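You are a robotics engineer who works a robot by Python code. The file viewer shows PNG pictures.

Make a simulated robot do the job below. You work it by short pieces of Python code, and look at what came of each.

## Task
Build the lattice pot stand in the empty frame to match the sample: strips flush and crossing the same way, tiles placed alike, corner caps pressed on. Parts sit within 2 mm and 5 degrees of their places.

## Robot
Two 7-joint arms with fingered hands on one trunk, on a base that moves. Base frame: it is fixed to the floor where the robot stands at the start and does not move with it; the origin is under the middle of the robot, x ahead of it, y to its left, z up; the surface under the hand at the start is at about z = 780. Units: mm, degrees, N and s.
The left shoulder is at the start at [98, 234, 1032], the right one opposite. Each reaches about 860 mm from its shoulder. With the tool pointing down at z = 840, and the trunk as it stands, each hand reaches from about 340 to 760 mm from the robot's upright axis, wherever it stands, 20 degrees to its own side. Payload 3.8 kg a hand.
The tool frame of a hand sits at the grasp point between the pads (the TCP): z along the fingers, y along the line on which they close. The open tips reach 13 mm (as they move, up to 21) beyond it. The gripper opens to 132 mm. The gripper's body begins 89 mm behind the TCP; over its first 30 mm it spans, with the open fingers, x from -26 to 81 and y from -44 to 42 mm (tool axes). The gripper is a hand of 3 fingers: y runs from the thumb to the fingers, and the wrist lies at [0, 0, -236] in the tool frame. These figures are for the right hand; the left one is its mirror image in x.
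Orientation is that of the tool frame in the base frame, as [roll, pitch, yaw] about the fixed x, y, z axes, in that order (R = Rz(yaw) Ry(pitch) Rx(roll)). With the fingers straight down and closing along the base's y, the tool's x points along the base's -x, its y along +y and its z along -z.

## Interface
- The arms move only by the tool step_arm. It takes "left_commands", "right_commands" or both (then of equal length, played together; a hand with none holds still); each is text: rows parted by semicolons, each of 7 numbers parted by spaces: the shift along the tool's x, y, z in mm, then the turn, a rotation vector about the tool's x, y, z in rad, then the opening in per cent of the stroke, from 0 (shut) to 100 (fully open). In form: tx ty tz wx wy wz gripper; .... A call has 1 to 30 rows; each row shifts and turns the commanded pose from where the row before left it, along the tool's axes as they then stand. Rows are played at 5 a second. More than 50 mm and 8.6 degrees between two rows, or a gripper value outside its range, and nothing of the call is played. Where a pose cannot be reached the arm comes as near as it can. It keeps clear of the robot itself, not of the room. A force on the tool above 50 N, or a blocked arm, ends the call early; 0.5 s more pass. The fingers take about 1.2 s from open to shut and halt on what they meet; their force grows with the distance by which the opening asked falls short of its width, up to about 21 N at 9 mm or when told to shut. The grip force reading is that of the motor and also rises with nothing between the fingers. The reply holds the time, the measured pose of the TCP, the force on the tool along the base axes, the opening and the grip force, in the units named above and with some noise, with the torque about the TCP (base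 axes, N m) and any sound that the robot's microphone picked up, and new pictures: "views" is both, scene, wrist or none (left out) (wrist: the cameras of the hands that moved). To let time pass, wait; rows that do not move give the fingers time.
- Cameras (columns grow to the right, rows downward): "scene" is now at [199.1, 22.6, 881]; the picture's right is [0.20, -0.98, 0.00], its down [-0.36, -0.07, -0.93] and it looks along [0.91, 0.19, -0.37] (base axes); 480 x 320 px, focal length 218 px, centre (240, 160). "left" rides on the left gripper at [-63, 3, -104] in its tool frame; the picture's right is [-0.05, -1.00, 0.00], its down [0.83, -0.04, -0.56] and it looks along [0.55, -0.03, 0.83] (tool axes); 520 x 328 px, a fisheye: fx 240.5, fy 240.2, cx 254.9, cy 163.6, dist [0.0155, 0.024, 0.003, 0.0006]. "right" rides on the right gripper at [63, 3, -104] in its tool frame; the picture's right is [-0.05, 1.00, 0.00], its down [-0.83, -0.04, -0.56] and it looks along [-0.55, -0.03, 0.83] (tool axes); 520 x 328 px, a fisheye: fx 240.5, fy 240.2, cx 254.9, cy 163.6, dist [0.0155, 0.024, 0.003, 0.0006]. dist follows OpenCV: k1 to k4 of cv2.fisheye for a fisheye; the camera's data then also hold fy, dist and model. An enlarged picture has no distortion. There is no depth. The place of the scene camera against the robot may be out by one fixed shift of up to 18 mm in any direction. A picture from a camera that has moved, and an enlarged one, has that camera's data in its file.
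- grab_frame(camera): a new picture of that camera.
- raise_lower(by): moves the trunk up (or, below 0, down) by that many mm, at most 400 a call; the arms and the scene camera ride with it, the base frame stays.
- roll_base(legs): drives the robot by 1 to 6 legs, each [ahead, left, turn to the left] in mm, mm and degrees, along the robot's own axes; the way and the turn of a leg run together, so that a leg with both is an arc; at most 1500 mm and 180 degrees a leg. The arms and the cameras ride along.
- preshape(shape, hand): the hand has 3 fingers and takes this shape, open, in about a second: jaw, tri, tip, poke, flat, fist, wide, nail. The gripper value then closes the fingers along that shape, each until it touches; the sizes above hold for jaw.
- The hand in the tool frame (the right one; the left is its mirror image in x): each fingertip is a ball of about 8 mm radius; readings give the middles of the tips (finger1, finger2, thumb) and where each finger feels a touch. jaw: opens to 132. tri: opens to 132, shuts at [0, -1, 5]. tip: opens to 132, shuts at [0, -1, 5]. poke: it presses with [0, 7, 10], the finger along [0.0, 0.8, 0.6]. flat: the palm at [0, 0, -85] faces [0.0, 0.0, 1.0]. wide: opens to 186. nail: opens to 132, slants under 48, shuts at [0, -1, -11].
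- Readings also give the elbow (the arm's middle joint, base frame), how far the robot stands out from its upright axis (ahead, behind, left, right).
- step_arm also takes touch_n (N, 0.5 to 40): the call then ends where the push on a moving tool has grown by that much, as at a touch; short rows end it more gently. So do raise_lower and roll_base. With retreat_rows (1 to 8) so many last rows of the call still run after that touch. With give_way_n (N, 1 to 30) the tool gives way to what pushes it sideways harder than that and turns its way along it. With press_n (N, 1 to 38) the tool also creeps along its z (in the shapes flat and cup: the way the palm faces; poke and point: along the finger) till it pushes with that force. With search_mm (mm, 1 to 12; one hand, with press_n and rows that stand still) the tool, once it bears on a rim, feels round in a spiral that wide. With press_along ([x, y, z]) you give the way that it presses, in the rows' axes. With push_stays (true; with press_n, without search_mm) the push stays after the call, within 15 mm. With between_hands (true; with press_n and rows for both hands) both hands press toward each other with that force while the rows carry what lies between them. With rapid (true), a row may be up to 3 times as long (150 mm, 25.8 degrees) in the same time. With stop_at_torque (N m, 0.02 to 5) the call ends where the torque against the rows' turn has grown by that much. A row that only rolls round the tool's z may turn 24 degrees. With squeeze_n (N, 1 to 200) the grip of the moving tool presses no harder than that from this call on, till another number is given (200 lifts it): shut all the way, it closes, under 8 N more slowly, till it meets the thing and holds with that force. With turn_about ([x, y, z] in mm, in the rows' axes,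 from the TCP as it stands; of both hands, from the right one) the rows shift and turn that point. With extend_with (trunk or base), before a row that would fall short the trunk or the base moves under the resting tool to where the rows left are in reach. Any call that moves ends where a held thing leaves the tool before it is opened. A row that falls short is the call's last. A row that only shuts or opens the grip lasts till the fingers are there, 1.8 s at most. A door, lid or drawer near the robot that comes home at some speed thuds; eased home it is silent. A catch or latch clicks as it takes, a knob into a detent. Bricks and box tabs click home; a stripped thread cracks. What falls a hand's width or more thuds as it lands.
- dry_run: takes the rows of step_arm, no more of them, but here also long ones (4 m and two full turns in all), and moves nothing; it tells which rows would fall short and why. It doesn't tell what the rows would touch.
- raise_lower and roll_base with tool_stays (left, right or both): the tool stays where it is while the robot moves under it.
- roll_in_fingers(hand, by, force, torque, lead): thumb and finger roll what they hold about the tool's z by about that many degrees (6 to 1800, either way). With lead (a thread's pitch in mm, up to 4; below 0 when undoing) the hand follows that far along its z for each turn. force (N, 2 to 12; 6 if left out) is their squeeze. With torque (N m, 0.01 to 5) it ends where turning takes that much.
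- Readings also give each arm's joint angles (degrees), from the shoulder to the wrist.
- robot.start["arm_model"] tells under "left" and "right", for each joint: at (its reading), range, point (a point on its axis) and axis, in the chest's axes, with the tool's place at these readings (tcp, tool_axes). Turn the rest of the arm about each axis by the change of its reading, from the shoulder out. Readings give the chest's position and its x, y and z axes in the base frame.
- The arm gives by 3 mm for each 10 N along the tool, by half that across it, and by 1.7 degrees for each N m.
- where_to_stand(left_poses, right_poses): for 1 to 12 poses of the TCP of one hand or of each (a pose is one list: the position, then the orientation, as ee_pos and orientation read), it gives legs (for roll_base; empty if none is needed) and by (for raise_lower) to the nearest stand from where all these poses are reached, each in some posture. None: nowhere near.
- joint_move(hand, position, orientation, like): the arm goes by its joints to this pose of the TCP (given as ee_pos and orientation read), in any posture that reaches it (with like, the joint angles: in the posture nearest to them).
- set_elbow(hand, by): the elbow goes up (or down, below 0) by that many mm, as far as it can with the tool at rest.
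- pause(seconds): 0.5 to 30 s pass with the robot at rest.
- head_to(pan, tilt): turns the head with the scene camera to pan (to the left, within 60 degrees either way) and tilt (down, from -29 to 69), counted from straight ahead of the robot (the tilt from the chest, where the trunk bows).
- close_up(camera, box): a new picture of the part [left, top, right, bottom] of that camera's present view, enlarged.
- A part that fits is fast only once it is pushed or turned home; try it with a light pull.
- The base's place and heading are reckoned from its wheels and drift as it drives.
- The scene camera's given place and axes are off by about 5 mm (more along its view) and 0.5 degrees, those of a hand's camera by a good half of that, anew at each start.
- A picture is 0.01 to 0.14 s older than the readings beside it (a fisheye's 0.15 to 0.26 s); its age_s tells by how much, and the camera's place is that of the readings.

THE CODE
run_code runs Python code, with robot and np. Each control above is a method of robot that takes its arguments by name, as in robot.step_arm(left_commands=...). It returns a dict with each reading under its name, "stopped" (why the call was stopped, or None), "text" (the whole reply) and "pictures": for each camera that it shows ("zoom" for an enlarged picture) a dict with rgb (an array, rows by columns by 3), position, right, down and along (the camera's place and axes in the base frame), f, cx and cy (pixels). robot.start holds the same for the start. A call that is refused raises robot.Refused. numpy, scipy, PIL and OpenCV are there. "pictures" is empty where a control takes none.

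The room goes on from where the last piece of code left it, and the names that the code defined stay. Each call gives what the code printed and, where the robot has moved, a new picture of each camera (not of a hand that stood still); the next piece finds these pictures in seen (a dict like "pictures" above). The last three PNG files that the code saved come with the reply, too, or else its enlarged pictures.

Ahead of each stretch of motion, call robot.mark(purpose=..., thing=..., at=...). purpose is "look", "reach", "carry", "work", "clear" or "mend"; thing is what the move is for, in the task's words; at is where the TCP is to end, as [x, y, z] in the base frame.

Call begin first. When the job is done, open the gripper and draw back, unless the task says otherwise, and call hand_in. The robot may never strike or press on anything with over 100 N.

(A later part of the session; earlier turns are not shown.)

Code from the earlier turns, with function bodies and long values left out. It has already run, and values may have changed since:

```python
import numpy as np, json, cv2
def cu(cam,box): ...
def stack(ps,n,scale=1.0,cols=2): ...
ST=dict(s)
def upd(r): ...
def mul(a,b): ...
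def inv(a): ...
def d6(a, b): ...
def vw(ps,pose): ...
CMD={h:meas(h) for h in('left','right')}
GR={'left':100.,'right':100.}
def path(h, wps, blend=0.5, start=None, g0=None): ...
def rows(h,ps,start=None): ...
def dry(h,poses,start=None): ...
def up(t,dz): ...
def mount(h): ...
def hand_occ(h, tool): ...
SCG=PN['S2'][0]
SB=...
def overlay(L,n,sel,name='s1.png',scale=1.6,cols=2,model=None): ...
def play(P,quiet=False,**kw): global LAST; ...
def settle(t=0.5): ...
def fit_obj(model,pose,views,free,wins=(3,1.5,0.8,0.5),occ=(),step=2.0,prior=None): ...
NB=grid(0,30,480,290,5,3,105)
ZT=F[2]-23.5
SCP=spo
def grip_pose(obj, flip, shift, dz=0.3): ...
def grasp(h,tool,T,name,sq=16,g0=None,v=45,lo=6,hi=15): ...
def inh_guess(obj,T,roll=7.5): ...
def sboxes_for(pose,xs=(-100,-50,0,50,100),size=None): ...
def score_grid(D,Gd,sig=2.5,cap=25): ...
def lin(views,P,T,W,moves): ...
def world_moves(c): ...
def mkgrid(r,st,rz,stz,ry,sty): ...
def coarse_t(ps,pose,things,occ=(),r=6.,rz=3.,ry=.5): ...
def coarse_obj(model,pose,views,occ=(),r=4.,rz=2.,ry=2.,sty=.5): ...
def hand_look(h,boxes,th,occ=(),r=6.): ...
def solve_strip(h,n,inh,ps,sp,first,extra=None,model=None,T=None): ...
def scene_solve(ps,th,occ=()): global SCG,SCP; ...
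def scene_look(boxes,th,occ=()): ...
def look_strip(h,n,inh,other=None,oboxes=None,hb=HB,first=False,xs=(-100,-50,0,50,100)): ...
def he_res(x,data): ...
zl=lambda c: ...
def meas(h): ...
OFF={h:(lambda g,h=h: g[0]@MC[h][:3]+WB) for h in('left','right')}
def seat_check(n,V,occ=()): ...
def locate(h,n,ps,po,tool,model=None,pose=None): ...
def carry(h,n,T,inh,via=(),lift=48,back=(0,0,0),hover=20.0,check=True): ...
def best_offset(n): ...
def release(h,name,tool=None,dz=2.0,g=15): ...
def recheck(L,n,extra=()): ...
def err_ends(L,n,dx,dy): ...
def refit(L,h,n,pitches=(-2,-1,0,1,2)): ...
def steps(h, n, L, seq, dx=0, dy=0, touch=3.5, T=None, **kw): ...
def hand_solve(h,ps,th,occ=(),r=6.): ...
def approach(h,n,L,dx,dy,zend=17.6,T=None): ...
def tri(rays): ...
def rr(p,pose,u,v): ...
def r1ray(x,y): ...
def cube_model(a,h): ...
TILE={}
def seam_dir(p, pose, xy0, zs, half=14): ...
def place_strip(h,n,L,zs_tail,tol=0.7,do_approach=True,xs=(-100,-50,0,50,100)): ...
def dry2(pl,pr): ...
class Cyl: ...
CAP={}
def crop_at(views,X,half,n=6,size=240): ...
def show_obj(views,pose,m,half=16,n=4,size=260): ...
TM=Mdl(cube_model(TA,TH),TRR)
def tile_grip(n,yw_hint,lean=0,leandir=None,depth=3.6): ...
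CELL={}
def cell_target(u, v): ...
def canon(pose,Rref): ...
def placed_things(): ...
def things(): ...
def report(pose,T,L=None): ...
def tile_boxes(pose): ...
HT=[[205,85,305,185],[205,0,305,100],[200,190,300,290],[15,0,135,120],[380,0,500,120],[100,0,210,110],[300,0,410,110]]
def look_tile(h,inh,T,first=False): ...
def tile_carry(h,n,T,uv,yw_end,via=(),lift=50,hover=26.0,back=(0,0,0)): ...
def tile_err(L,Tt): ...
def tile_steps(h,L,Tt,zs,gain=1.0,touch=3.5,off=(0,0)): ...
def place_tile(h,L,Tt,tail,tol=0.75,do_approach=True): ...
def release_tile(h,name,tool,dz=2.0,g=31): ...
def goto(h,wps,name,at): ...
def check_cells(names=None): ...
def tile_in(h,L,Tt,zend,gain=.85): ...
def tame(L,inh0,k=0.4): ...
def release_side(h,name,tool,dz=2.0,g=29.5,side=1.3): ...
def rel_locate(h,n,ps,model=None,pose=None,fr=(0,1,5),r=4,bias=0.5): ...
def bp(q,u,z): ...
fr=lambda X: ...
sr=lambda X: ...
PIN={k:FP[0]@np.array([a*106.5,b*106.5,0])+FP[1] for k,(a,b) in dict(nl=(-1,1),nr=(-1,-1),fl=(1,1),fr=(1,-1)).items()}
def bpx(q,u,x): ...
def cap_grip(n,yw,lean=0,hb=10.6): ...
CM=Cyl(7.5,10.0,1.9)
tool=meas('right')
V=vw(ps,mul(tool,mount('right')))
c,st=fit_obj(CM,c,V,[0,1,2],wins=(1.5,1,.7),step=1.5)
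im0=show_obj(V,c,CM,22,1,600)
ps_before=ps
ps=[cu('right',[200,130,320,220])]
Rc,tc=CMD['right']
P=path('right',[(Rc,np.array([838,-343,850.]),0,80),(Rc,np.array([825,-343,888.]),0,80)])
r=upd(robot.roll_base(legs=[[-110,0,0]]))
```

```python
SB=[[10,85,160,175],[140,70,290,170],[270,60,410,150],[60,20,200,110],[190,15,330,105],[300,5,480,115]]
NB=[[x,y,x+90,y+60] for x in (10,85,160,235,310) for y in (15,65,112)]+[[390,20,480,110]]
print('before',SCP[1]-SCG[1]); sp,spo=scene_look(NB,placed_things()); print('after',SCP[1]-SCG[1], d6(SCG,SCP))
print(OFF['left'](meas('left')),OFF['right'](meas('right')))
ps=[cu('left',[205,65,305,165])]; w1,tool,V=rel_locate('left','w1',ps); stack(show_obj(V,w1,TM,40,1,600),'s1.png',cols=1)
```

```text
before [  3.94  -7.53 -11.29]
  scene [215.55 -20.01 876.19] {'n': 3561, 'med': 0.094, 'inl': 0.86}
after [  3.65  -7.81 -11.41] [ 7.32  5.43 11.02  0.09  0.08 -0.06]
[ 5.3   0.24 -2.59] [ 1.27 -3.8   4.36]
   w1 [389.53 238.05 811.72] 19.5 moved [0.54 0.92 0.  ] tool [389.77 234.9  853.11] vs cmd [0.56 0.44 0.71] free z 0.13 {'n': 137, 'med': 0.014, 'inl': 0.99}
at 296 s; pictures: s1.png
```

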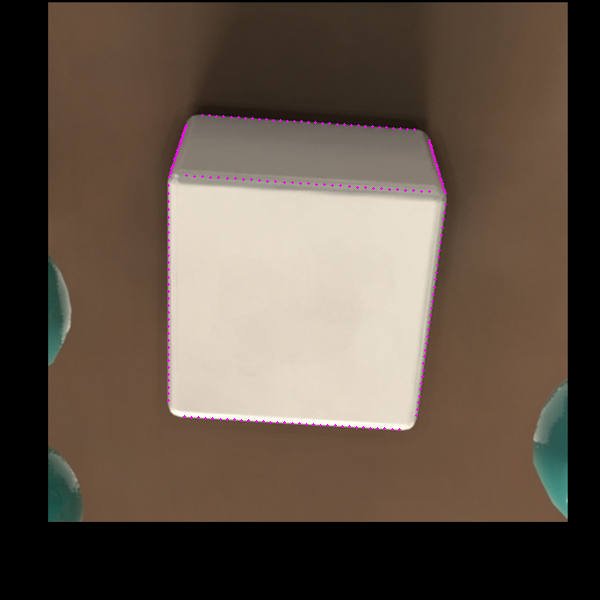

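```python
TILE['w1']=w1
T=tile_grip('w1',110,depth=1.9)
grasp('left',(CMD['left'][0],tool[1]),T,'white tile',sq=12,lo=28,hi=38)
Tt,inh=tile_carry('left','w1',T,(-48,0),182.6,lift=50)
inh0=inh; L=look_tile('left',inh,Tt,True); L=tame(L,inh0); print(tile_err(L,Tt))
overlay(L,None,[('hand',0),('scene',0)],name='s1.png',scale=1.0,model=TM)
```

```text
NOTE ['left_mean force: [0.14, 0.0, -0.04]', 'right_mean force: [-0.22, 0.04, -0.2]']
  left: t=298.9 pos [389.31 237.56 813.3 ] (meas-cmd [-0.22 -0.48 -0.02], rot [-0.06 -0.13 -0.24]) yaw 109.3 F [-0.9, -0.4, 0.1] T [-0.01, -0.01, 0.05] grip 31.0 12.0N q [88.4, 86.4, -63.0, 137.9, -91.9, 82.6, -86.8]
  tips [[-12.8, 24.0, 5.4], [11.8, 24.4, 5.4], [0.0, -23.4, 3.4]] touch [[-11.7, 17.8, 4.2], [11.8, 18.4, 5.2], [-0.5, -16.7, 4.2]]
every row is in reach 16 [-180.      0.   -177.38]
  left: t=302.4 pos [397.91 -24.24 847.6 ] (meas-cmd [-2.49 -1.08  0.63], rot [-0.19 -0.21 -0.02]) yaw -177.4 F [-0.6, -0.2, -0.3] T [0.0, 0.0, -0.02] grip 30.9 11.7N q [111.4, 36.1, -70.3, 115.0, -90.6, 93.3, 15.4]
  tips [[-12.8, 24.0, 5.4], [11.8, 24.4, 5.4], [0.0, -23.4, 3.4]] touch [[-11.9, 18.0, 5.4], [10.9, 17.5, 4.6], [-0.8, -16.0, 4.0]]
  left tool [399.51 -23.75 848.76] vs cmd [-0.88 -0.59  1.79] rot [-0.26  0.19 -0.15] vs reading [ 2.93  0.08 -1.04] [-0.35 -0.01  0.06] {'n': 3083, 'med': 0.204, 'inl': 0.68}
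  scene [215.42 -20.08 874.81] {'n': 3716, 'med': 0.116, 'inl': 0.85}
  part {'n': 299, 'med': 0.106, 'inl': 0.9} in tool [0.91 0.94 3.39] change [-0.91  0.94 -1.79 -0.41 -1.63  0.54]
  rel to target: centre [-1.83  0.38 26.  ] rot [-0.65 -1.42  0.4 ] bottom centre [-1.14  0.06 26.01]
   only hand {'n': 103, 'med': 0.017, 'inl': 0.97}  rel to target: centre [-1.67  0.56 26.59] rot [-0.7  -1.7   0.27] bottom centre [-0.84  0.22 26.61]
   only scene {'n': 194, 'med': 0.046, 'inl': 1.0}  rel to target: centre [-3.17  0.58 26.35] rot [-0.67 -0.82  0.4 ] bottom centre [-2.77  0.26 26.36]
(array([-1.44,  0.14, 26.  ]), np.float64(0.40154748130450363))
at 303 s; pictures: scene, left, s1.png
```

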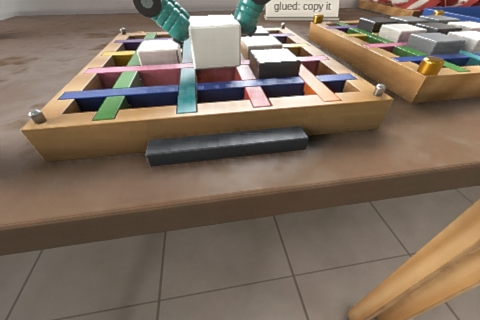

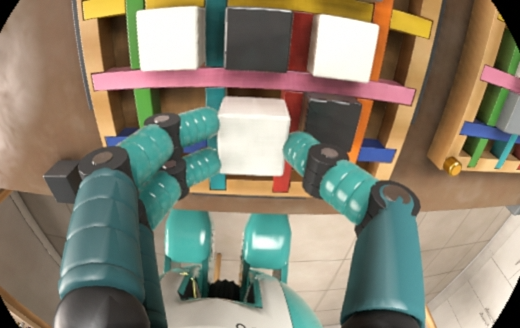

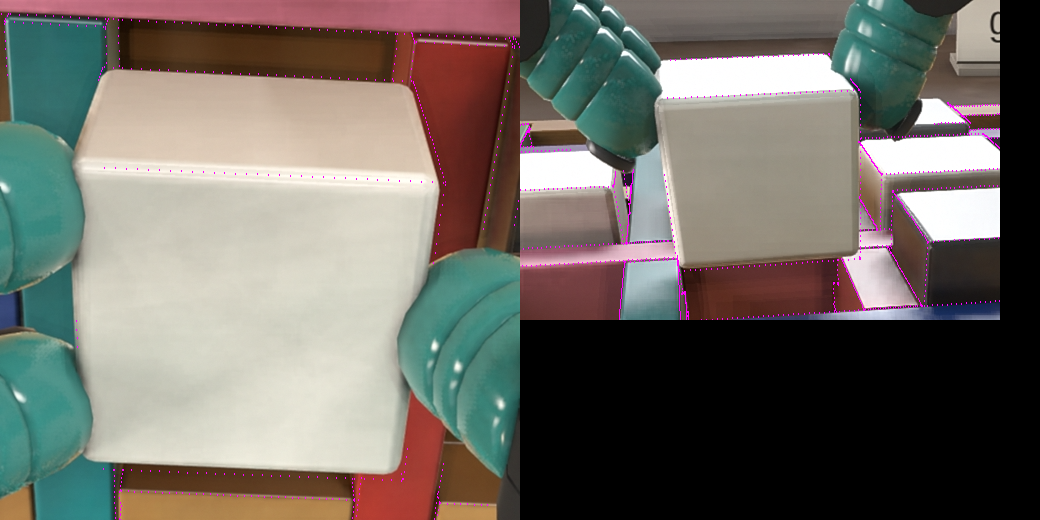

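```python
r,inh=approach('left',None,L,-0.2,0,zend=18.0,T=Tt); L=look_tile('left',inh,Tt); L=tame(L,inh0,.6); print(tile_err(L,Tt))
overlay(L,None,[('hand',0),('scene',0)],name='s1.png',scale=1.0,model=TM)
```

```text
left: t=303.9 pos [399.31 -23.34 840.4 ] (meas-cmd [-1.7   0.71 -0.35], rot [ 0.01 -0.35 -0.12]) yaw -177.9 F [0.3, 0.0, -0.8] T [0.01, 0.01, -0.03] grip 30.9 12.0N q [110.8, 35.7, -71.1, 114.0, -91.2, 93.2, 14.2]
  left tool [401.46 -23.74 839.85] vs cmd [ 0.45  0.31 -0.9 ] rot [-0.08  0.12 -0.26] vs reading [ 2.05  0.91 -0.44] [-0.28 -0.06  0.18] {'n': 2885, 'med': 0.2, 'inl': 0.67}
  scene [215.41 -20.1  874.78] {'n': 3391, 'med': 0.112, 'inl': 0.86}
  part {'n': 331, 'med': 0.059, 'inl': 0.86} in tool [0.44 1.19 2.74] change [ 0.31  0.29  0.65 -0.5  -0.42 -0.12]
  rel to target: centre [ 0.58  0.58 17.75] rot [-0.33 -0.5  -0.25] bottom centre [ 0.83  0.42 17.75]
   only hand {'n': 103, 'med': 0.02, 'inl': 0.99}  rel to target: centre [ 0.29  0.58 17.8 ] rot [-0.25 -1.44 -0.24] bottom centre [ 1.    0.45 17.81]
   only scene {'n': 224, 'med': 0.066, 'inl': 0.88}  rel to target: centre [ 0.6   0.57 17.74] rot [-0.3  -0.46 -0.22] bottom centre [ 0.83  0.43 17.75]
(array([ 0.69,  0.51, 17.75]), np.float64(-0.2478263948561584))
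at 304 s; pictures: scene, left, s1.png
```

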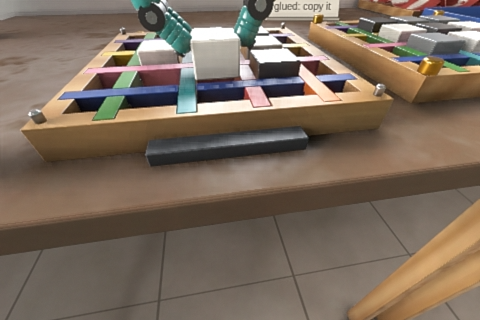

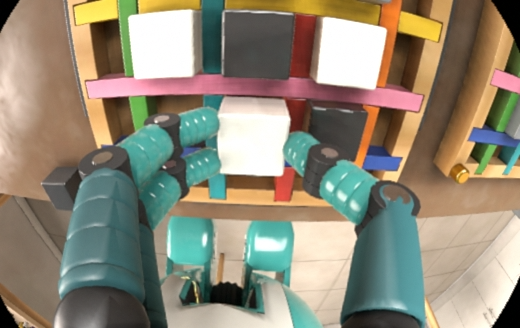

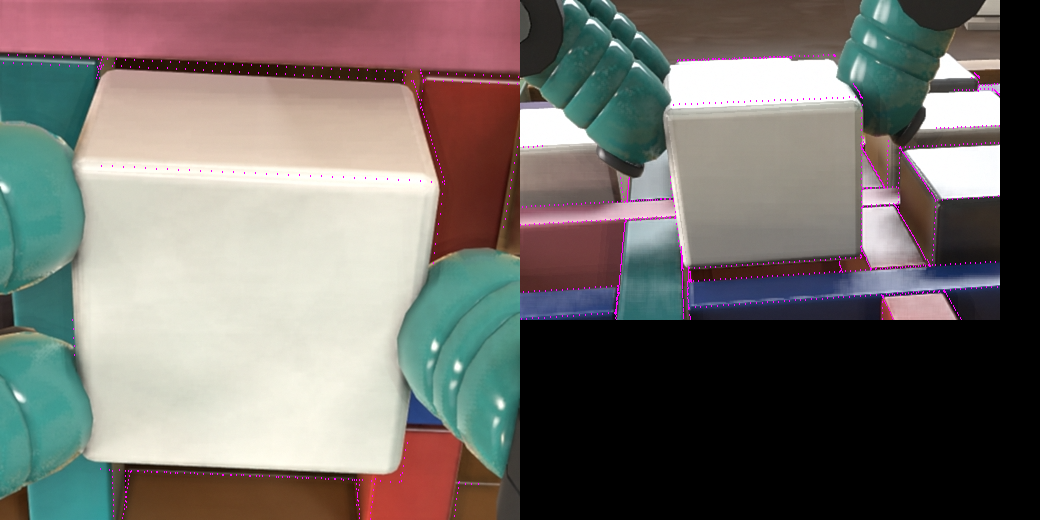

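```python
r,inh=tile_steps('left',L,Tt,[16.8,15.5,14.1,12.6,11.1,9.6],gain=.5,touch=4); settle(); L=look_tile('left',inh,Tt); print(tile_err(L,Tt))
overlay(L,None,[('hand',0),('scene',0)],name='s1.png',scale=1.0,model=TM)
```

```text
left: t=305.9 pos [399.01 -23.34 831.3 ] (meas-cmd [-2.17  0.7  -0.4 ], rot [-0.06 -0.33 -0.37]) yaw -177.9 F [0.1, -1.0, -1.1] T [-0.01, 0.0, 0.0] grip 30.9 11.7N q [110.0, 35.5, -71.8, 114.1, -92.2, 92.6, 14.2]
  left tool [400.55 -23.72 831.59] vs cmd [-0.62  0.32 -0.11] rot [-0.07 -0.05 -0.47] vs reading [ 2.97  0.04 -0.59] [-0.23 -0.01  0.05] {'n': 2619, 'med': 0.202, 'inl': 0.68}
  scene [215.43 -20.2  874.81] {'n': 3410, 'med': 0.114, 'inl': 0.85}
  part {'n': 190, 'med': 0.063, 'inl': 0.94} in tool [0.55 1.15 2.59] change [-0.19 -0.    0.15  0.14 -1.04 -0.18]
  rel to target: centre [-0.43  0.6   9.64] rot [ 0.14 -1.21 -0.38] bottom centre [0.16 0.67 9.65]
   only hand {'n': 62, 'med': 0.042, 'inl': 0.98}  rel to target: centre [-0.5   0.64  9.77] rot [ 0.11 -1.97 -0.34] bottom centre [0.47 0.69 9.79]
   only scene {'n': 124, 'med': 0.045, 'inl': 0.98}  rel to target: centre [-1.89  0.66  9.99] rot [-0.06 -0.91 -0.32] bottom centre [-1.44  0.62  9.99]
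(array([0.16, 0.67, 9.65]), np.float64(-0.38429072801759284))
at 306 s; pictures: scene, left, s1.png
```

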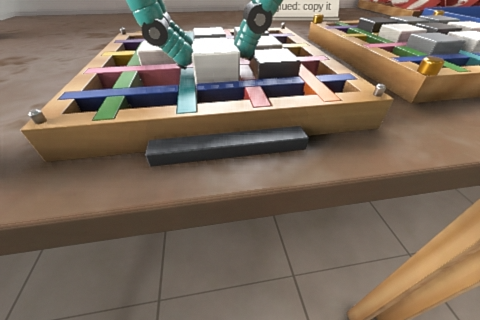

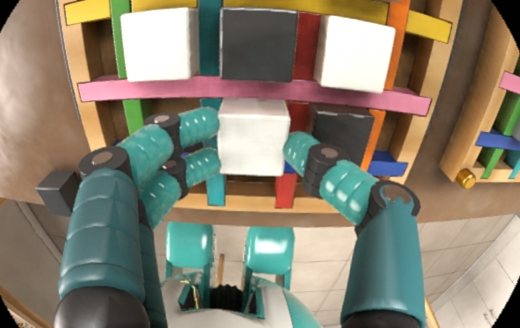

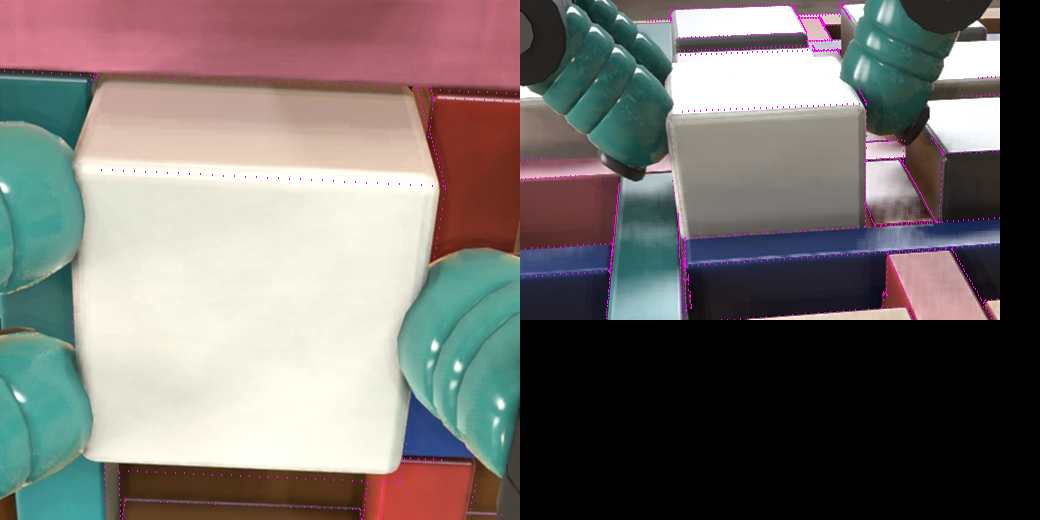

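```python
T=tile_grip('d2',183,depth=1.9)
release_side('left','white tile',L['tool']); CELL['w1']=Tt
Rc,tc=CMD['left']
goto('left',[(Rc,up(tc,30),31,90),(T[0],up(T[1],46),36,180),(T[0],up(T[1],26),36,60)],'dark tile',T[1])
ps=[cu('left',[205,75,305,175])]; TILE['d2'],tool,V=rel_locate('left','d2',ps)
sp,spo=check_cells(['w1','d3']); stack(show_obj(V,TILE['d2'],TM,40,1,600),'s1.png',cols=1)
```

```text
left: t=307.7 pos [398.91 -22.24 832.4 ] (meas-cmd [-1.59  0.19 -1.19], rot [-0.05 -0.43 -0.37]) yaw -177.9 F [1.2, 0.8, -0.4] T [0.0, -0.01, 0.0] grip 38.2 0.1N q [110.0, 35.8, -71.6, 114.3, -92.1, 92.7, 14.2]
left hand would fall short: row 9, 10 (row 9: joint 4, 6 at its end (1 is at the shoulder); short by 18.0 mm and 0.0 degrees; another posture of the arm reaches the last pose; with extend_with the robot looks for a place from which the rows are in reach) 12
Traceback (most recent call last):
  File "code133", line 4, in <module>
    goto('left',[(Rc,up(tc,30),31,90),(T[0],up(T[1],46),36,180),(T[0],up(T[1],26),36,60)],'dark tile',T[1])
    ~~~~^^^^^^^^^^^^^^^^^^^^^^^^^^^^^^^^^^^^^^^^^^^^^^^^^^^^^^^^^^^^^^^^^^^^^^^^^^^^^^^^^^^^^^^^^^^^^^^^^^^
  File "code83", line 7, in goto
    P=path(h,wps); d=dry(h,P[::2]+[P[-1]]) if len(P)>30 else robot.dry_run(**{h+'_commands':rows(h,P)})['text'].split('\n')[0]; print(d,len(P)); assert 'every' in d
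                                                                                                                                                        ^^^^^^^^^^^^
AssertionError
at 308 s; pictures: scene, left
```

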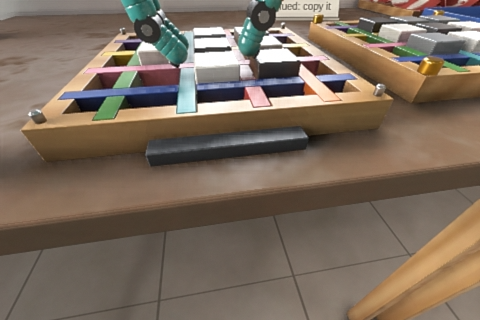

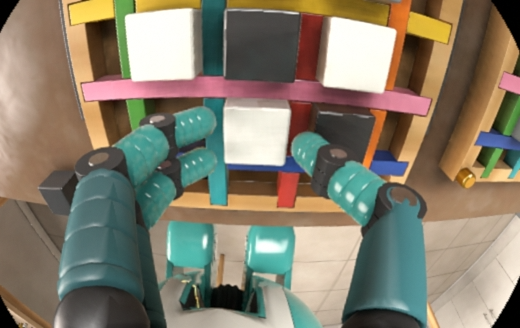

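```python
Rc,tc=CMD['left']
for ln in (0,2,3,4,5,6):
    T=tile_grip('d2',183,lean=ln,leandir=0,depth=1.9)
    P=path('left',[(Rc,up(tc,30),31,90),(T[0],up(T[1],40),36,180),(T[0],up(T[1],26),36,60),(T[0],T[1],36,60),(T[0],up(T[1],50)+[4,0,0],36,90)])
    print(ln,robot.dry_run(left_commands=rows('left',P))['text'].split('\n')[0][:200])
```

```text
0 left hand would fall short: row 8, 9, 10 (row 8: joint 4, 6 at its end (1 is at the shoulder); short by 7.0 mm and 0.0 degrees; another posture of the arm reaches the last pose; with extend_with the r
2 left hand would fall short: row 9, 10 (row 9: joint 4, 6 at its end (1 is at the shoulder); short by 16.0 mm and 0.0 degrees; another posture of the arm reaches the last pose; with extend_with the rob
3 left hand would fall short: row 9, 10 (row 9: joint 4, 6 at its end (1 is at the shoulder); short by 10.0 mm and 0.0 degrees; another posture of the arm reaches the last pose; with extend_with the rob
4 left hand would fall short: row 9, 10 (row 9: joint 4, 6 at its end (1 is at the shoulder); short by 4.0 mm and 0.0 degrees; another posture of the arm reaches the last pose; with extend_with the robo
5 every row is in reach
6 every row is in reach
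at 308 s; pictures: scene
```

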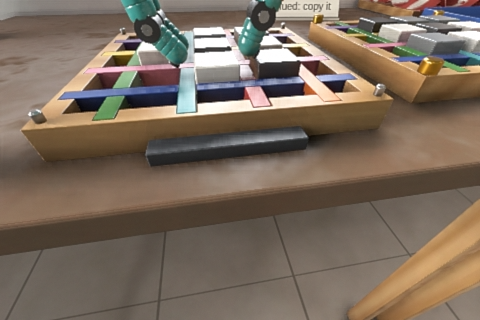

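```python
T=tile_grip('d2',183,lean=6,leandir=0,depth=2.2)
goto('left',[(Rc,up(tc,30),31,90),(T[0],up(T[1],42),36,180),(T[0],up(T[1],26),36,60)],'dark tile',T[1])
ps=[cu('left',[205,70,305,170])]; TILE['d2'],tool,V=rel_locate('left','d2',ps)
sp,spo=check_cells(['w1','d3']); stack(show_obj(V,TILE['d2'],TM,40,1,600),'s1.png',cols=1)
```

```text
every row is in reach 11
  left: t=310.5 pos [317.61 153.96 836.6 ] (meas-cmd [-1.26  2.16 -2.4 ], rot [ 0.21 -0.08 -0.05]) yaw -174.2 F [-0.7, 0.5, -0.1] T [-0.03, 0.0, 0.0] grip 46.6 0.0N q [73.7, 54.1, -35.4, 143.7, -87.9, 114.2, 14.7]
   d2 [316.81 152.18 811.72] 5.9 moved [-1.69  0.42  0.  ] tool [317.47 152.56 838.55] vs cmd [-1.39  0.76 -0.45] free z -0.83 {'n': 137, 'med': 0.08, 'inl': 0.86}
  scene [215.7  -20.21 876.99] {'n': 3527, 'med': 0.115, 'inl': 0.82}
  cell w1 top over lattice [-47.62   0.44  12.17] rot [0.08 0.96 0.28] {'n': 158, 'med': 0.042, 'inl': 0.96}
  cell d3 top over lattice [-47.6  -48.13  12.23] rot [0.16 0.93 0.2 ] {'n': 115, 'med': 0.081, 'inl': 0.9}
at 311 s; pictures: scene, left, s1.png
```

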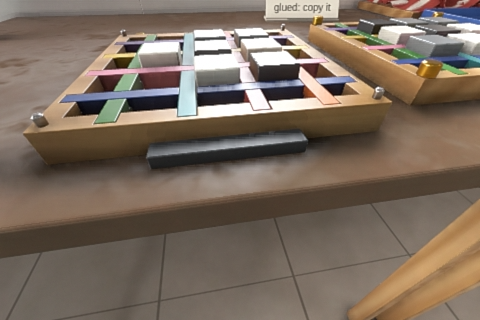

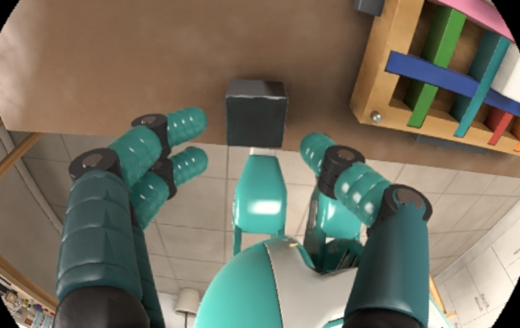

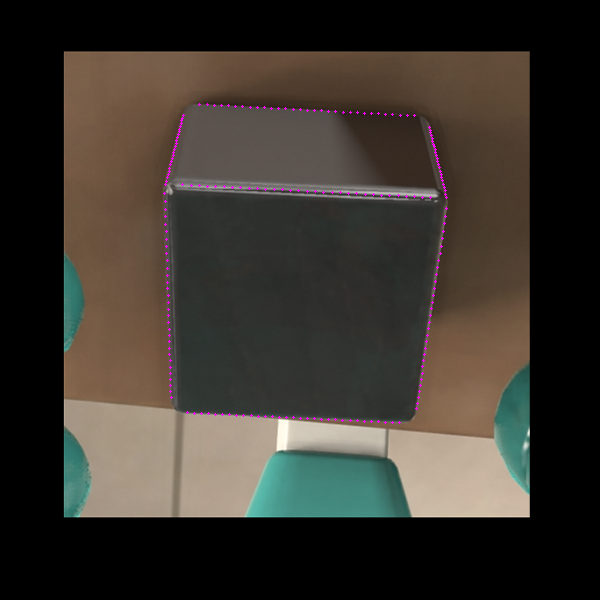

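```python
T=tile_grip('d2',183,lean=6,leandir=0,depth=2.4)
grasp('left',(CMD['left'][0],tool[1]),T,'dark tile',sq=12,lo=28,hi=38)
Tt,inh=tile_carry('left','d2',T,(48,48),182.6,lift=48,back=(6,0,0))
inh0=inh; L=look_tile('left',inh,Tt,True); L=tame(L,inh0); print(tile_err(L,Tt))
overlay(L,None,[('hand',0),('scene',0)],name='s1.png',scale=1.0,model=TM)
```

```text
NOTE ['left_mean force: [-0.16, 0.19, 0.26]', 'right_mean force: [-0.07, -0.29, -0.45]']
  left: t=313.7 pos [318.11 151.16 811.9 ] (meas-cmd [ 0.94 -1.06 -0.9 ], rot [ 0.22 -0.18 -0.26]) yaw -174.3 F [0.5, -0.6, 0.6] T [-0.01, -0.02, -0.01] grip 31.6 11.8N q [75.6, 58.9, -45.0, 143.6, -92.7, 105.6, 12.5]
  tips [[-11.6, 24.1, 4.9], [12.2, 23.5, 5.1], [-0.5, -22.8, 3.2]] touch [[-12.1, 17.9, 5.3], [11.9, 17.9, 4.6], [0.1, -16.9, 3.9]]
every row is in reach 13 [-180.     -6.   -177.38]
  left: t=316.6 pos [495.31  27.46 845.7 ] (meas-cmd [ 0.7  -1.84 -0.75], rot [ 0.21 -0.29  0.16]) yaw -177.2 F [-0.2, -0.1, -0.7] T [0.03, -0.01, 0.02] grip 31.5 11.8N q [104.5, 40.7, -62.4, 96.8, -89.8, 99.7, -9.0]
  tips [[-11.6, 24.1, 4.9], [12.2, 23.5, 5.1], [-0.5, -22.8, 3.2]] touch [[-12.5, 18.0, 5.5], [11.6, 18.3, 4.5], [-0.8, -16.9, 3.8]]
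  left tool [495.55  27.58 845.81] vs cmd [ 0.94 -1.72 -0.64] rot [ 0.22  0.04 -0.05] vs reading [ 1.6  -0.85 -1.34] [-0.18 -0.04 -0.1 ] {'n': 2313, 'med': 0.16, 'inl': 0.76}
  scene [215.43 -20.3  874.51] {'n': 4109, 'med': 0.133, 'inl': 0.81}
  part {'n': 283, 'med': 0.094, 'inl': 0.84} in tool [0.54 0.56 0.82] change [-0.25  0.56  0.32 -0.1  -0.67 -0.53]
  rel to target: centre [ 0.6  -1.19 25.68] rot [ 0.12 -0.64 -0.58] bottom centre [ 0.92 -1.14 25.69]
   only hand {'n': 116, 'med': 0.064, 'inl': 0.97}  rel to target: centre [ 0.81 -1.15 25.83] rot [-0.24 -0.2  -0.44] bottom centre [ 0.91 -1.27 25.84]
   only scene {'n': 163, 'med': 0.079, 'inl': 0.82}  rel to target: centre [ 1.56 -1.05 25.62] rot [ 0.01 -1.62 -0.91] bottom centre [ 2.35 -1.05 25.63]
(array([ 0.79, -1.12, 25.69]), np.float64(-0.5834170646831435))
at 317 s; pictures: scene, left, s1.png
```

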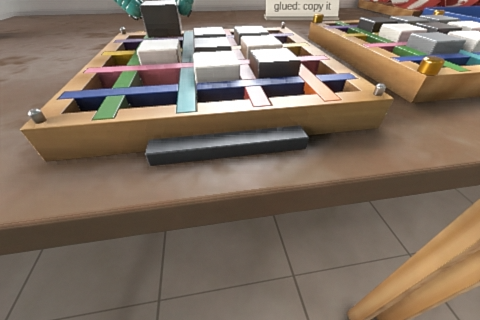

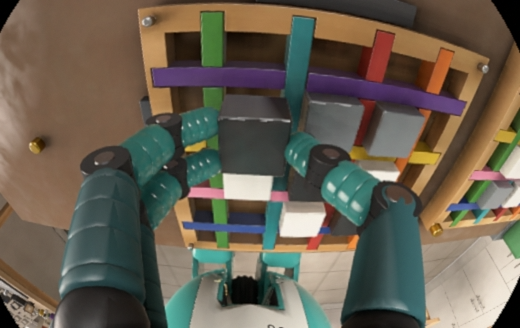

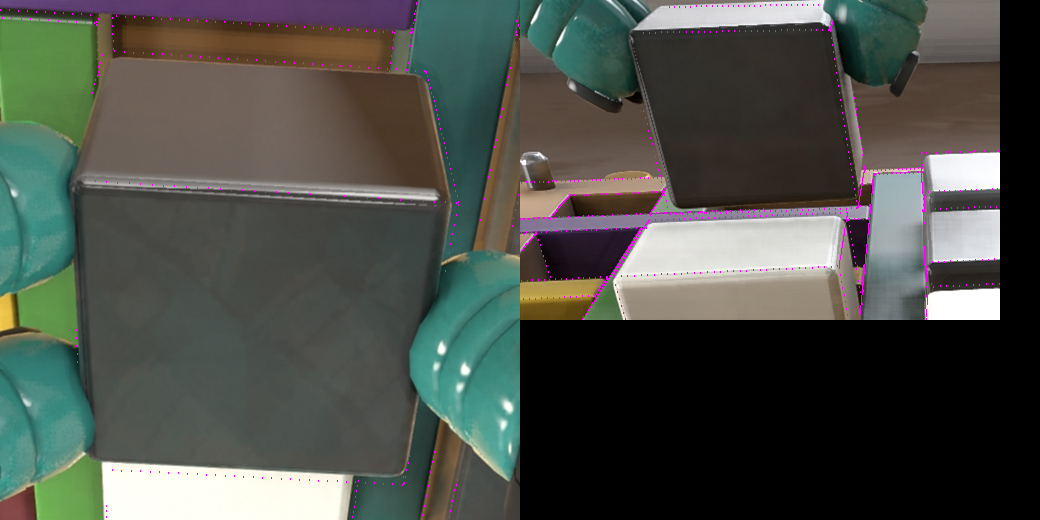

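```python
r,inh=approach('left',None,L,0.1,-0.15,zend=18.0,T=Tt); L=look_tile('left',inh,Tt); L=tame(L,inh0,.6); print(tile_err(L,Tt))
overlay(L,None,[('hand',0),('scene',0)],name='s1.png',scale=1.0,model=TM)
```

```text
left: t=318.2 pos [494.51  29.76 838.8 ] (meas-cmd [-0.43  1.15  0.67], rot [ 0.09 -0.14 -0.09]) yaw -176.9 F [1.0, 0.2, -0.7] T [0.02, 0.0, -0.01] grip 31.5 12.0N q [103.6, 41.0, -62.6, 97.0, -90.2, 99.0, -8.9]
  left tool [495.04  28.73 838.39] vs cmd [0.11 0.11 0.27] rot [ 0.17  0.14 -0.18] vs reading [ 1.9  -0.1  -1.42] [-0.19 -0.01  0.06] {'n': 2188, 'med': 0.156, 'inl': 0.76}
  scene [215.44 -20.31 874.5 ] {'n': 4088, 'med': 0.132, 'inl': 0.81}
  part {'n': 256, 'med': 0.076, 'inl': 0.86} in tool [0.24 0.61 0.33] change [ 0.28  0.06  0.45 -0.96 -0.21  1.  ]
  rel to target: centre [ 0.49  0.01 18.72] rot [-1.01 -0.11  0.87] bottom centre [ 0.55 -0.48 18.72]
   only hand {'n': 116, 'med': 0.035, 'inl': 0.97}  rel to target: centre [ 0.47  0.04 18.54] rot [-1.04  0.2   0.67] bottom centre [ 0.38 -0.47 18.54]
   only scene {'n': 141, 'med': 0.083, 'inl': 0.74}  rel to target: centre [ 0.43 -0.1  18.72] rot [-0.78 -0.23  0.89] bottom centre [ 0.55 -0.48 18.73]
(array([ 0.49, -0.35, 18.72]), np.float64(0.8721374972536265))
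at 319 s; pictures: scene, left, s1.png
```

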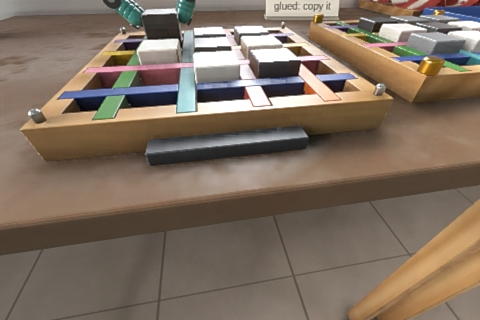

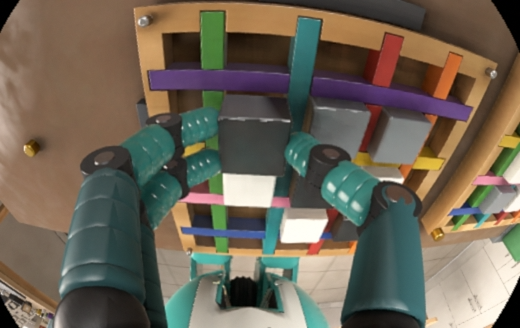

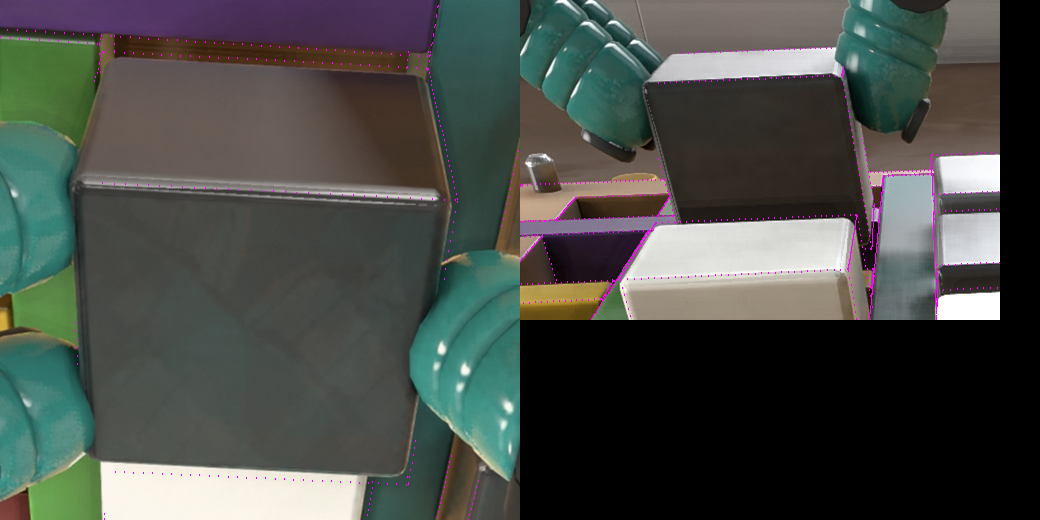

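```python
r,inh=tile_steps('left',L,Tt,[17.2,15.8,14.4,13,11.8,11.0],gain=.4,touch=4); settle(); L=look_tile('left',inh,Tt); print(tile_err(L,Tt))
overlay(L,None,[('hand',0),('scene',0)],name='s1.png',scale=1.0,model=TM)
```

```text
left: t=320.3 pos [495.71  28.96 829.4 ] (meas-cmd [ 0.9   0.41 -1.27], rot [ 0.07 -0.06 -0.19]) yaw -177.8 F [-1.5, 0.2, 0.9] T [0.01, 0.0, -0.01] grip 31.5 12.2N q [103.2, 40.3, -63.4, 96.3, -91.1, 98.7, -10.2]
  left tool [495.86  28.54 829.74] vs cmd [ 1.05 -0.02 -0.93] rot [ 0.01  0.04 -0.24] vs reading [ 0.37 -0.56 -0.14] [-0.06  0.05 -0.  ] {'n': 1966, 'med': 0.156, 'inl': 0.8}
  scene [215.24 -20.35 874.47] {'n': 3942, 'med': 0.14, 'inl': 0.8}
  part {'n': 174, 'med': 0.163, 'inl': 0.72} in tool [-0.24  0.14  0.28] change [ 0.45 -0.4  -0.    0.64  2.01  0.65]
  rel to target: centre [ 1.79 -0.68 10.07] rot [0.47 1.92 0.58] bottom centre [ 0.85 -0.45 10.09]
   only hand {'n': 66, 'med': 0.032, 'inl': 0.94}  rel to target: centre [ 1.44 -0.64 10.1 ] rot [0.5  0.38 0.41] bottom centre [ 1.26 -0.4  10.1 ]
   only scene {'n': 109, 'med': 0.026, 'inl': 0.98}  rel to target: centre [ 1.85 -0.97 10.1 ] rot [0.46 2.1  0.62] bottom centre [ 0.83 -0.75 10.12]
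(array([ 0.85, -0.45, 10.09]), np.float64(0.5909418249228628))
at 321 s; pictures: scene, left, s1.png
```

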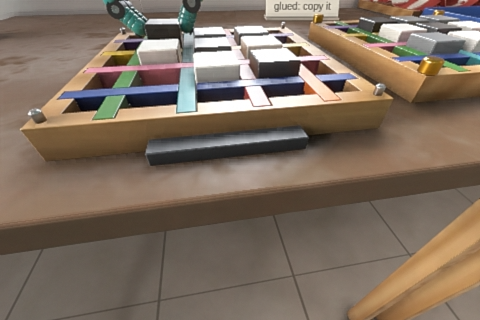

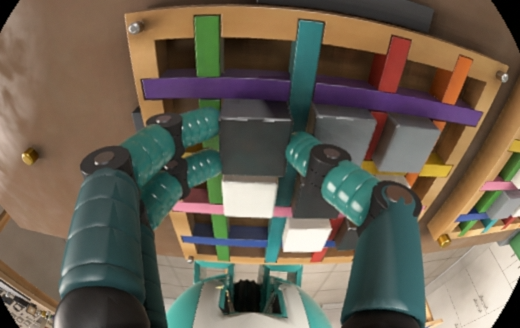

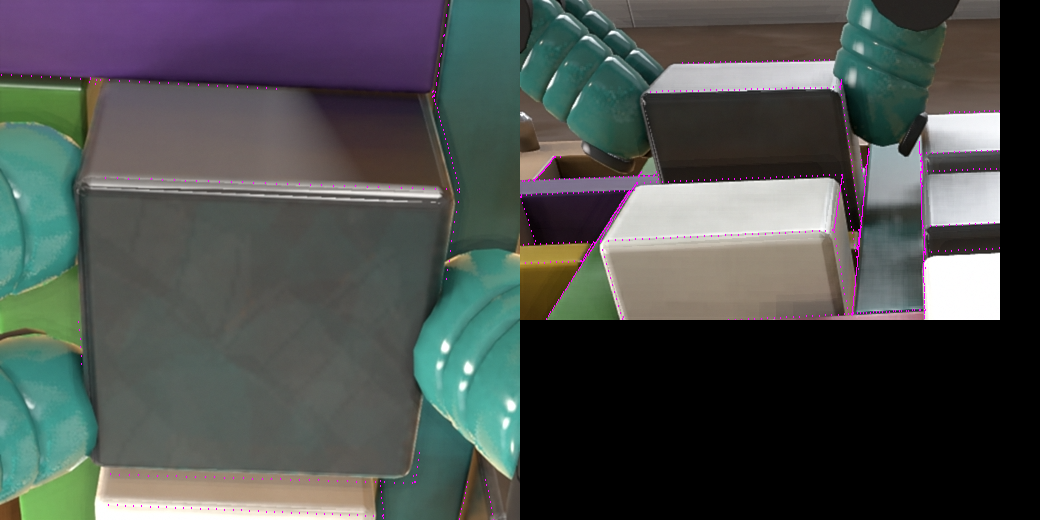

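```python
T=tile_grip('g1',150,depth=2.2)
release_side('left','dark tile',L['tool'],dz=2.5); CELL['d2']=Tt
Rc,tc=CMD['left']
goto('left',[(Rc,up(tc,30),31,90),(T[0],up(T[1],46),36,220),(T[0],up(T[1],26),36,60)],'gray tile',T[1])
ps=[cu('left',[205,75,305,175])]; TILE['g1'],tool,V=rel_locate('left','g1',ps)
sp,spo=check_cells(['d2']); stack(show_obj(V,TILE['g1'],TM,40,1,600)+[cu('scene',[100,10,250,110])],'s1.png',cols=2)
```

```text
left: t=321.9 pos [494.41  31.66 832.3 ] (meas-cmd [-1.4   1.83  0.06], rot [-0.02 -0.16 -0.18]) yaw -177.8 F [-0.2, 0.4, -0.4] T [0.0, 0.01, 0.02] grip 38.3 0.1N q [103.3, 40.8, -63.2, 96.7, -90.8, 98.9, -10.1]
every row is in reach 15
  left: t=325.3 pos [668.11 355.86 839.3 ] (meas-cmd [0.55 1.68 0.28], rot [ 0.02 -0.14 -0.2 ]) yaw 144.0 F [-0.7, 0.2, 1.3] T [0.0, 0.0, -0.01] grip 47.7 0.0N q [99.0, 62.3, -59.6, 59.1, -95.2, 93.6, -107.4]
   g1 [666.58 353.44 811.72] -36.5 moved [-0.97 -0.74  0.  ] tool [668.   355.76 839.7 ] vs cmd [0.45 1.58 0.68] free z -0.83 {'n': 137, 'med': 0.031, 'inl': 0.98}
  scene [215.4  -20.24 874.53] {'n': 3430, 'med': 0.109, 'inl': 0.83}
  cell d2 top over lattice [48.53 47.97 12.31] rot [-0.03  0.72  1.53] {'n': 120, 'med': 0.077, 'inl': 0.89}
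at 326 s; pictures: scene, left, s1.png
```

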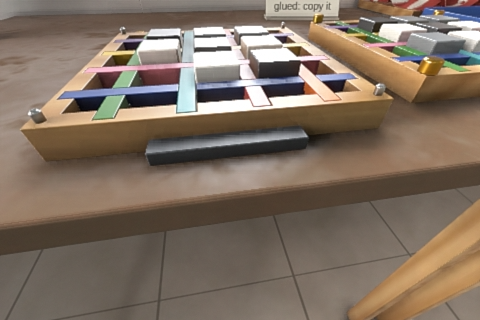

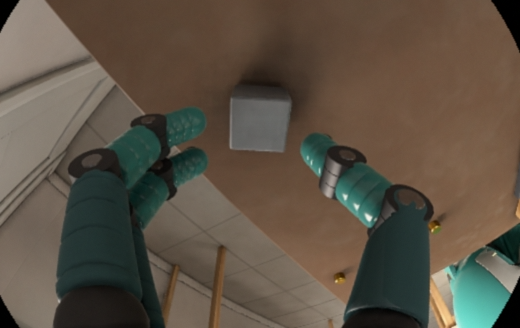

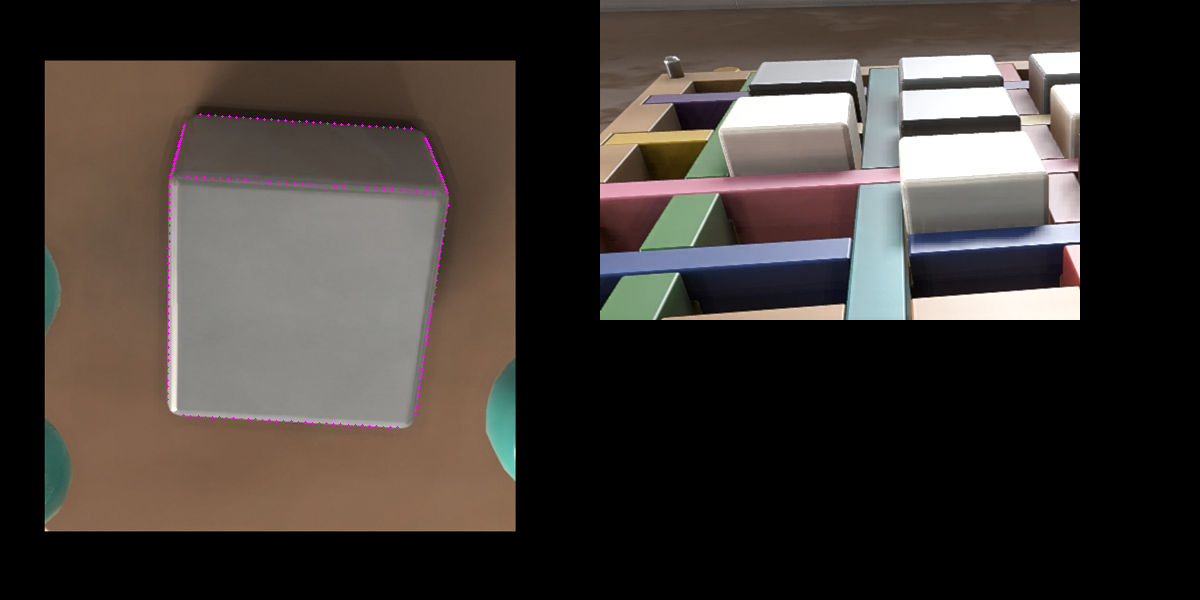

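```python
T=tile_grip('g1',150,depth=2.0)
grasp('left',(CMD['left'][0],tool[1]),T,'gray tile',sq=12,lo=28,hi=38)
Tt,inh=tile_carry('left','g1',T,(-48,48),182.6,lift=48,back=(-4,-4,0))
inh0=inh; L=look_tile('left',inh,Tt,True); L=tame(L,inh0); print(tile_err(L,Tt))
overlay(L,None,[('hand',0),('scene',0)],name='s1.png',scale=1.0,model=TM)
```

```text
NOTE ['left_mean force: [0.09, -0.2, -0.44]', 'right_mean force: [-0.22, -0.05, -0.18]']
  left: t=328.6 pos [665.11 353.36 812.6 ] (meas-cmd [-1.48 -0.08 -0.62], rot [ 0.02 -0.14 -0.16]) yaw 143.3 F [-0.2, -0.6, 0.1] T [-0.04, 0.02, -0.02] grip 33.3 12.2N q [96.5, 61.8, -60.0, 60.2, -95.7, 91.0, -107.2]
  tips [[-11.9, 23.1, 5.4], [11.9, 23.2, 5.2], [-0.6, -24.2, 2.9]] touch [[-10.7, 16.9, 4.9], [12.5, 17.0, 4.9], [0.6, -17.1, 3.8]]
every row is in reach 18 [-180.      0.   -177.38]
  left: t=332.6 pos [396.21  25.66 848.4 ] (meas-cmd [-1.97  0.74  1.53], rot [-0.   -0.   -0.12]) yaw -177.5 F [0.1, -0.8, -1.6] T [0.03, -0.03, 0.02] grip 33.1 11.7N q [103.8, 42.6, -63.6, 121.8, -92.1, 98.6, 13.2]
  tips [[-11.9, 23.1, 5.4], [11.9, 23.2, 5.2], [-0.6, -24.2, 2.9]] touch [[-10.7, 16.9, 5.2], [11.7, 17.1, 4.6], [-0.1, -16.8, 2.7]]
  left tool [397.49  25.07 847.62] vs cmd [-0.69  0.14  0.75] rot [ 0.02  0.41 -0.34] vs reading [2.13 0.49 0.7 ] [-0.31 -0.1   0.06] {'n': 2840, 'med': 0.216, 'inl': 0.65}
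  scene [215.51 -20.37 875.46] {'n': 3794, 'med': 0.122, 'inl': 0.83}
  part {'n': 332, 'med': 0.104, 'inl': 0.69} in tool [-0.13  0.12  2.22] change [ 0.13  0.12 -0.72 -0.65  0.01  0.16]
  rel to target: centre [-0.57  0.29 26.04] rot [-0.61  0.42 -0.18] bottom centre [-0.78 -0.01 26.04]
   only hand {'n': 105, 'med': 0.018, 'inl': 1.0}  rel to target: centre [-0.32  0.47 26.74] rot [-0.64  0.37 -0.41] bottom centre [-0.5   0.16 26.74]
   only scene {'n': 226, 'med': 0.051, 'inl': 0.73}  rel to target: centre [-2.25  0.17 26.47] rot [-0.67  1.17  0.04] bottom centre [-2.83 -0.15 26.48]
(array([-0.77,  0.12, 26.04]), np.float64(-0.18114111664123814))
at 333 s; pictures: scene, left, s1.png
```

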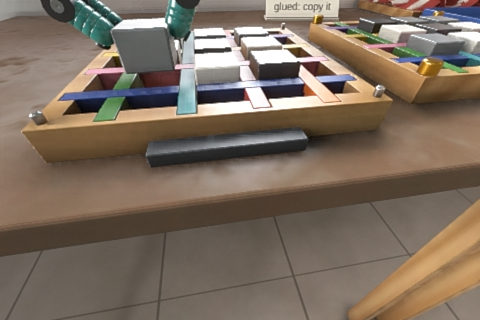

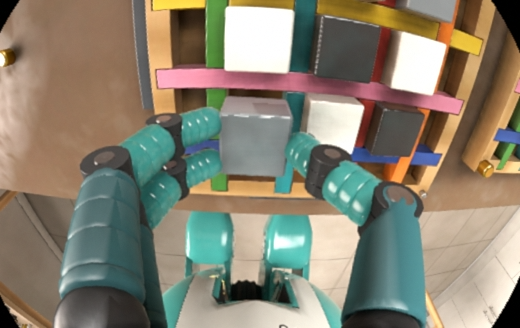

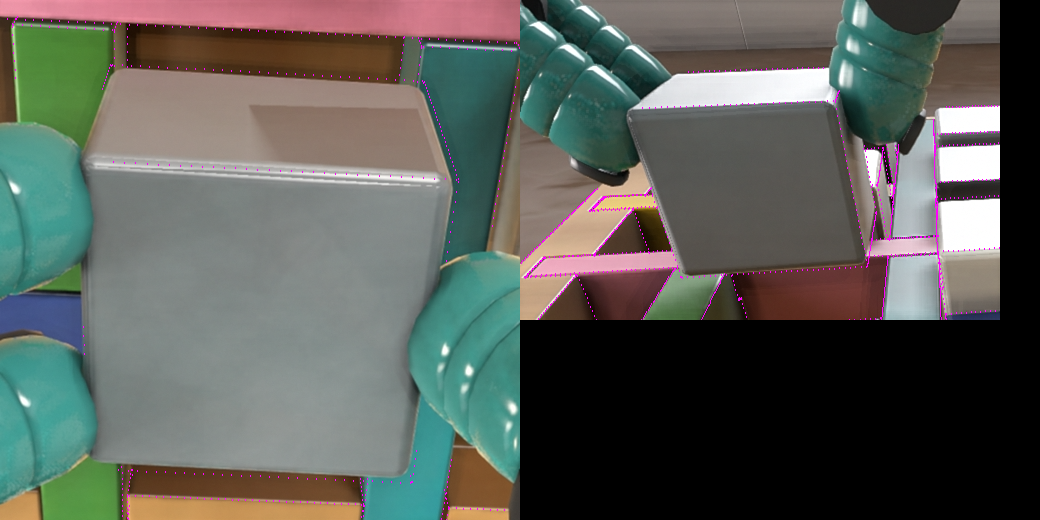

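```python
r,inh=approach('left',None,L,-0.35,0.05,zend=18.0,T=Tt); L=look_tile('left',inh,Tt); L=tame(L,inh0,.6); print(tile_err(L,Tt))
overlay(L,None,[('hand',0),('scene',0)],name='s1.png',scale=1.0,model=TM)
```

```text
left: t=334.1 pos [397.41  26.16 839.7 ] (meas-cmd [-0.29  1.27  0.11], rot [ 0.18 -0.08 -0.4 ]) yaw -177.6 F [-0.3, -0.4, 0.1] T [0.05, 0.02, -0.02] grip 33.1 11.8N q [103.3, 42.1, -64.7, 121.8, -93.8, 98.4, 13.4]
  left tool [398.18  24.21 839.3 ] vs cmd [ 0.48 -0.68 -0.28] rot [ 0.23  0.25 -0.53] vs reading [ 1.88 -0.67 -0.45] [-0.32 -0.18  0.08] {'n': 2660, 'med': 0.213, 'inl': 0.66}
  scene [215.49 -20.41 875.46] {'n': 3448, 'med': 0.119, 'inl': 0.83}
  part {'n': 381, 'med': 0.084, 'inl': 0.92} in tool [-0.3   0.11  1.79] change [ 0.18  0.06  0.42 -0.62  0.12  0.27]
  rel to target: centre [ 0.28 -0.59 18.14] rot [-0.42 -0.06  0.08] bottom centre [ 0.31 -0.8  18.14]
   only hand {'n': 105, 'med': 0.017, 'inl': 1.0}  rel to target: centre [ 0.39 -0.38 18.5 ] rot [-0.28 -0.2  -0.43] bottom centre [ 0.49 -0.52 18.5 ]
   only scene {'n': 275, 'med': 0.043, 'inl': 0.92}  rel to target: centre [ 1.08 -0.55 17.87] rot [-0.37 -0.16  0.07] bottom centre [ 1.16 -0.73 17.87]
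(array([ 0.32, -0.69, 18.14]), np.float64(0.07638807861256806))
at 335 s; pictures: scene, left, s1.png
```

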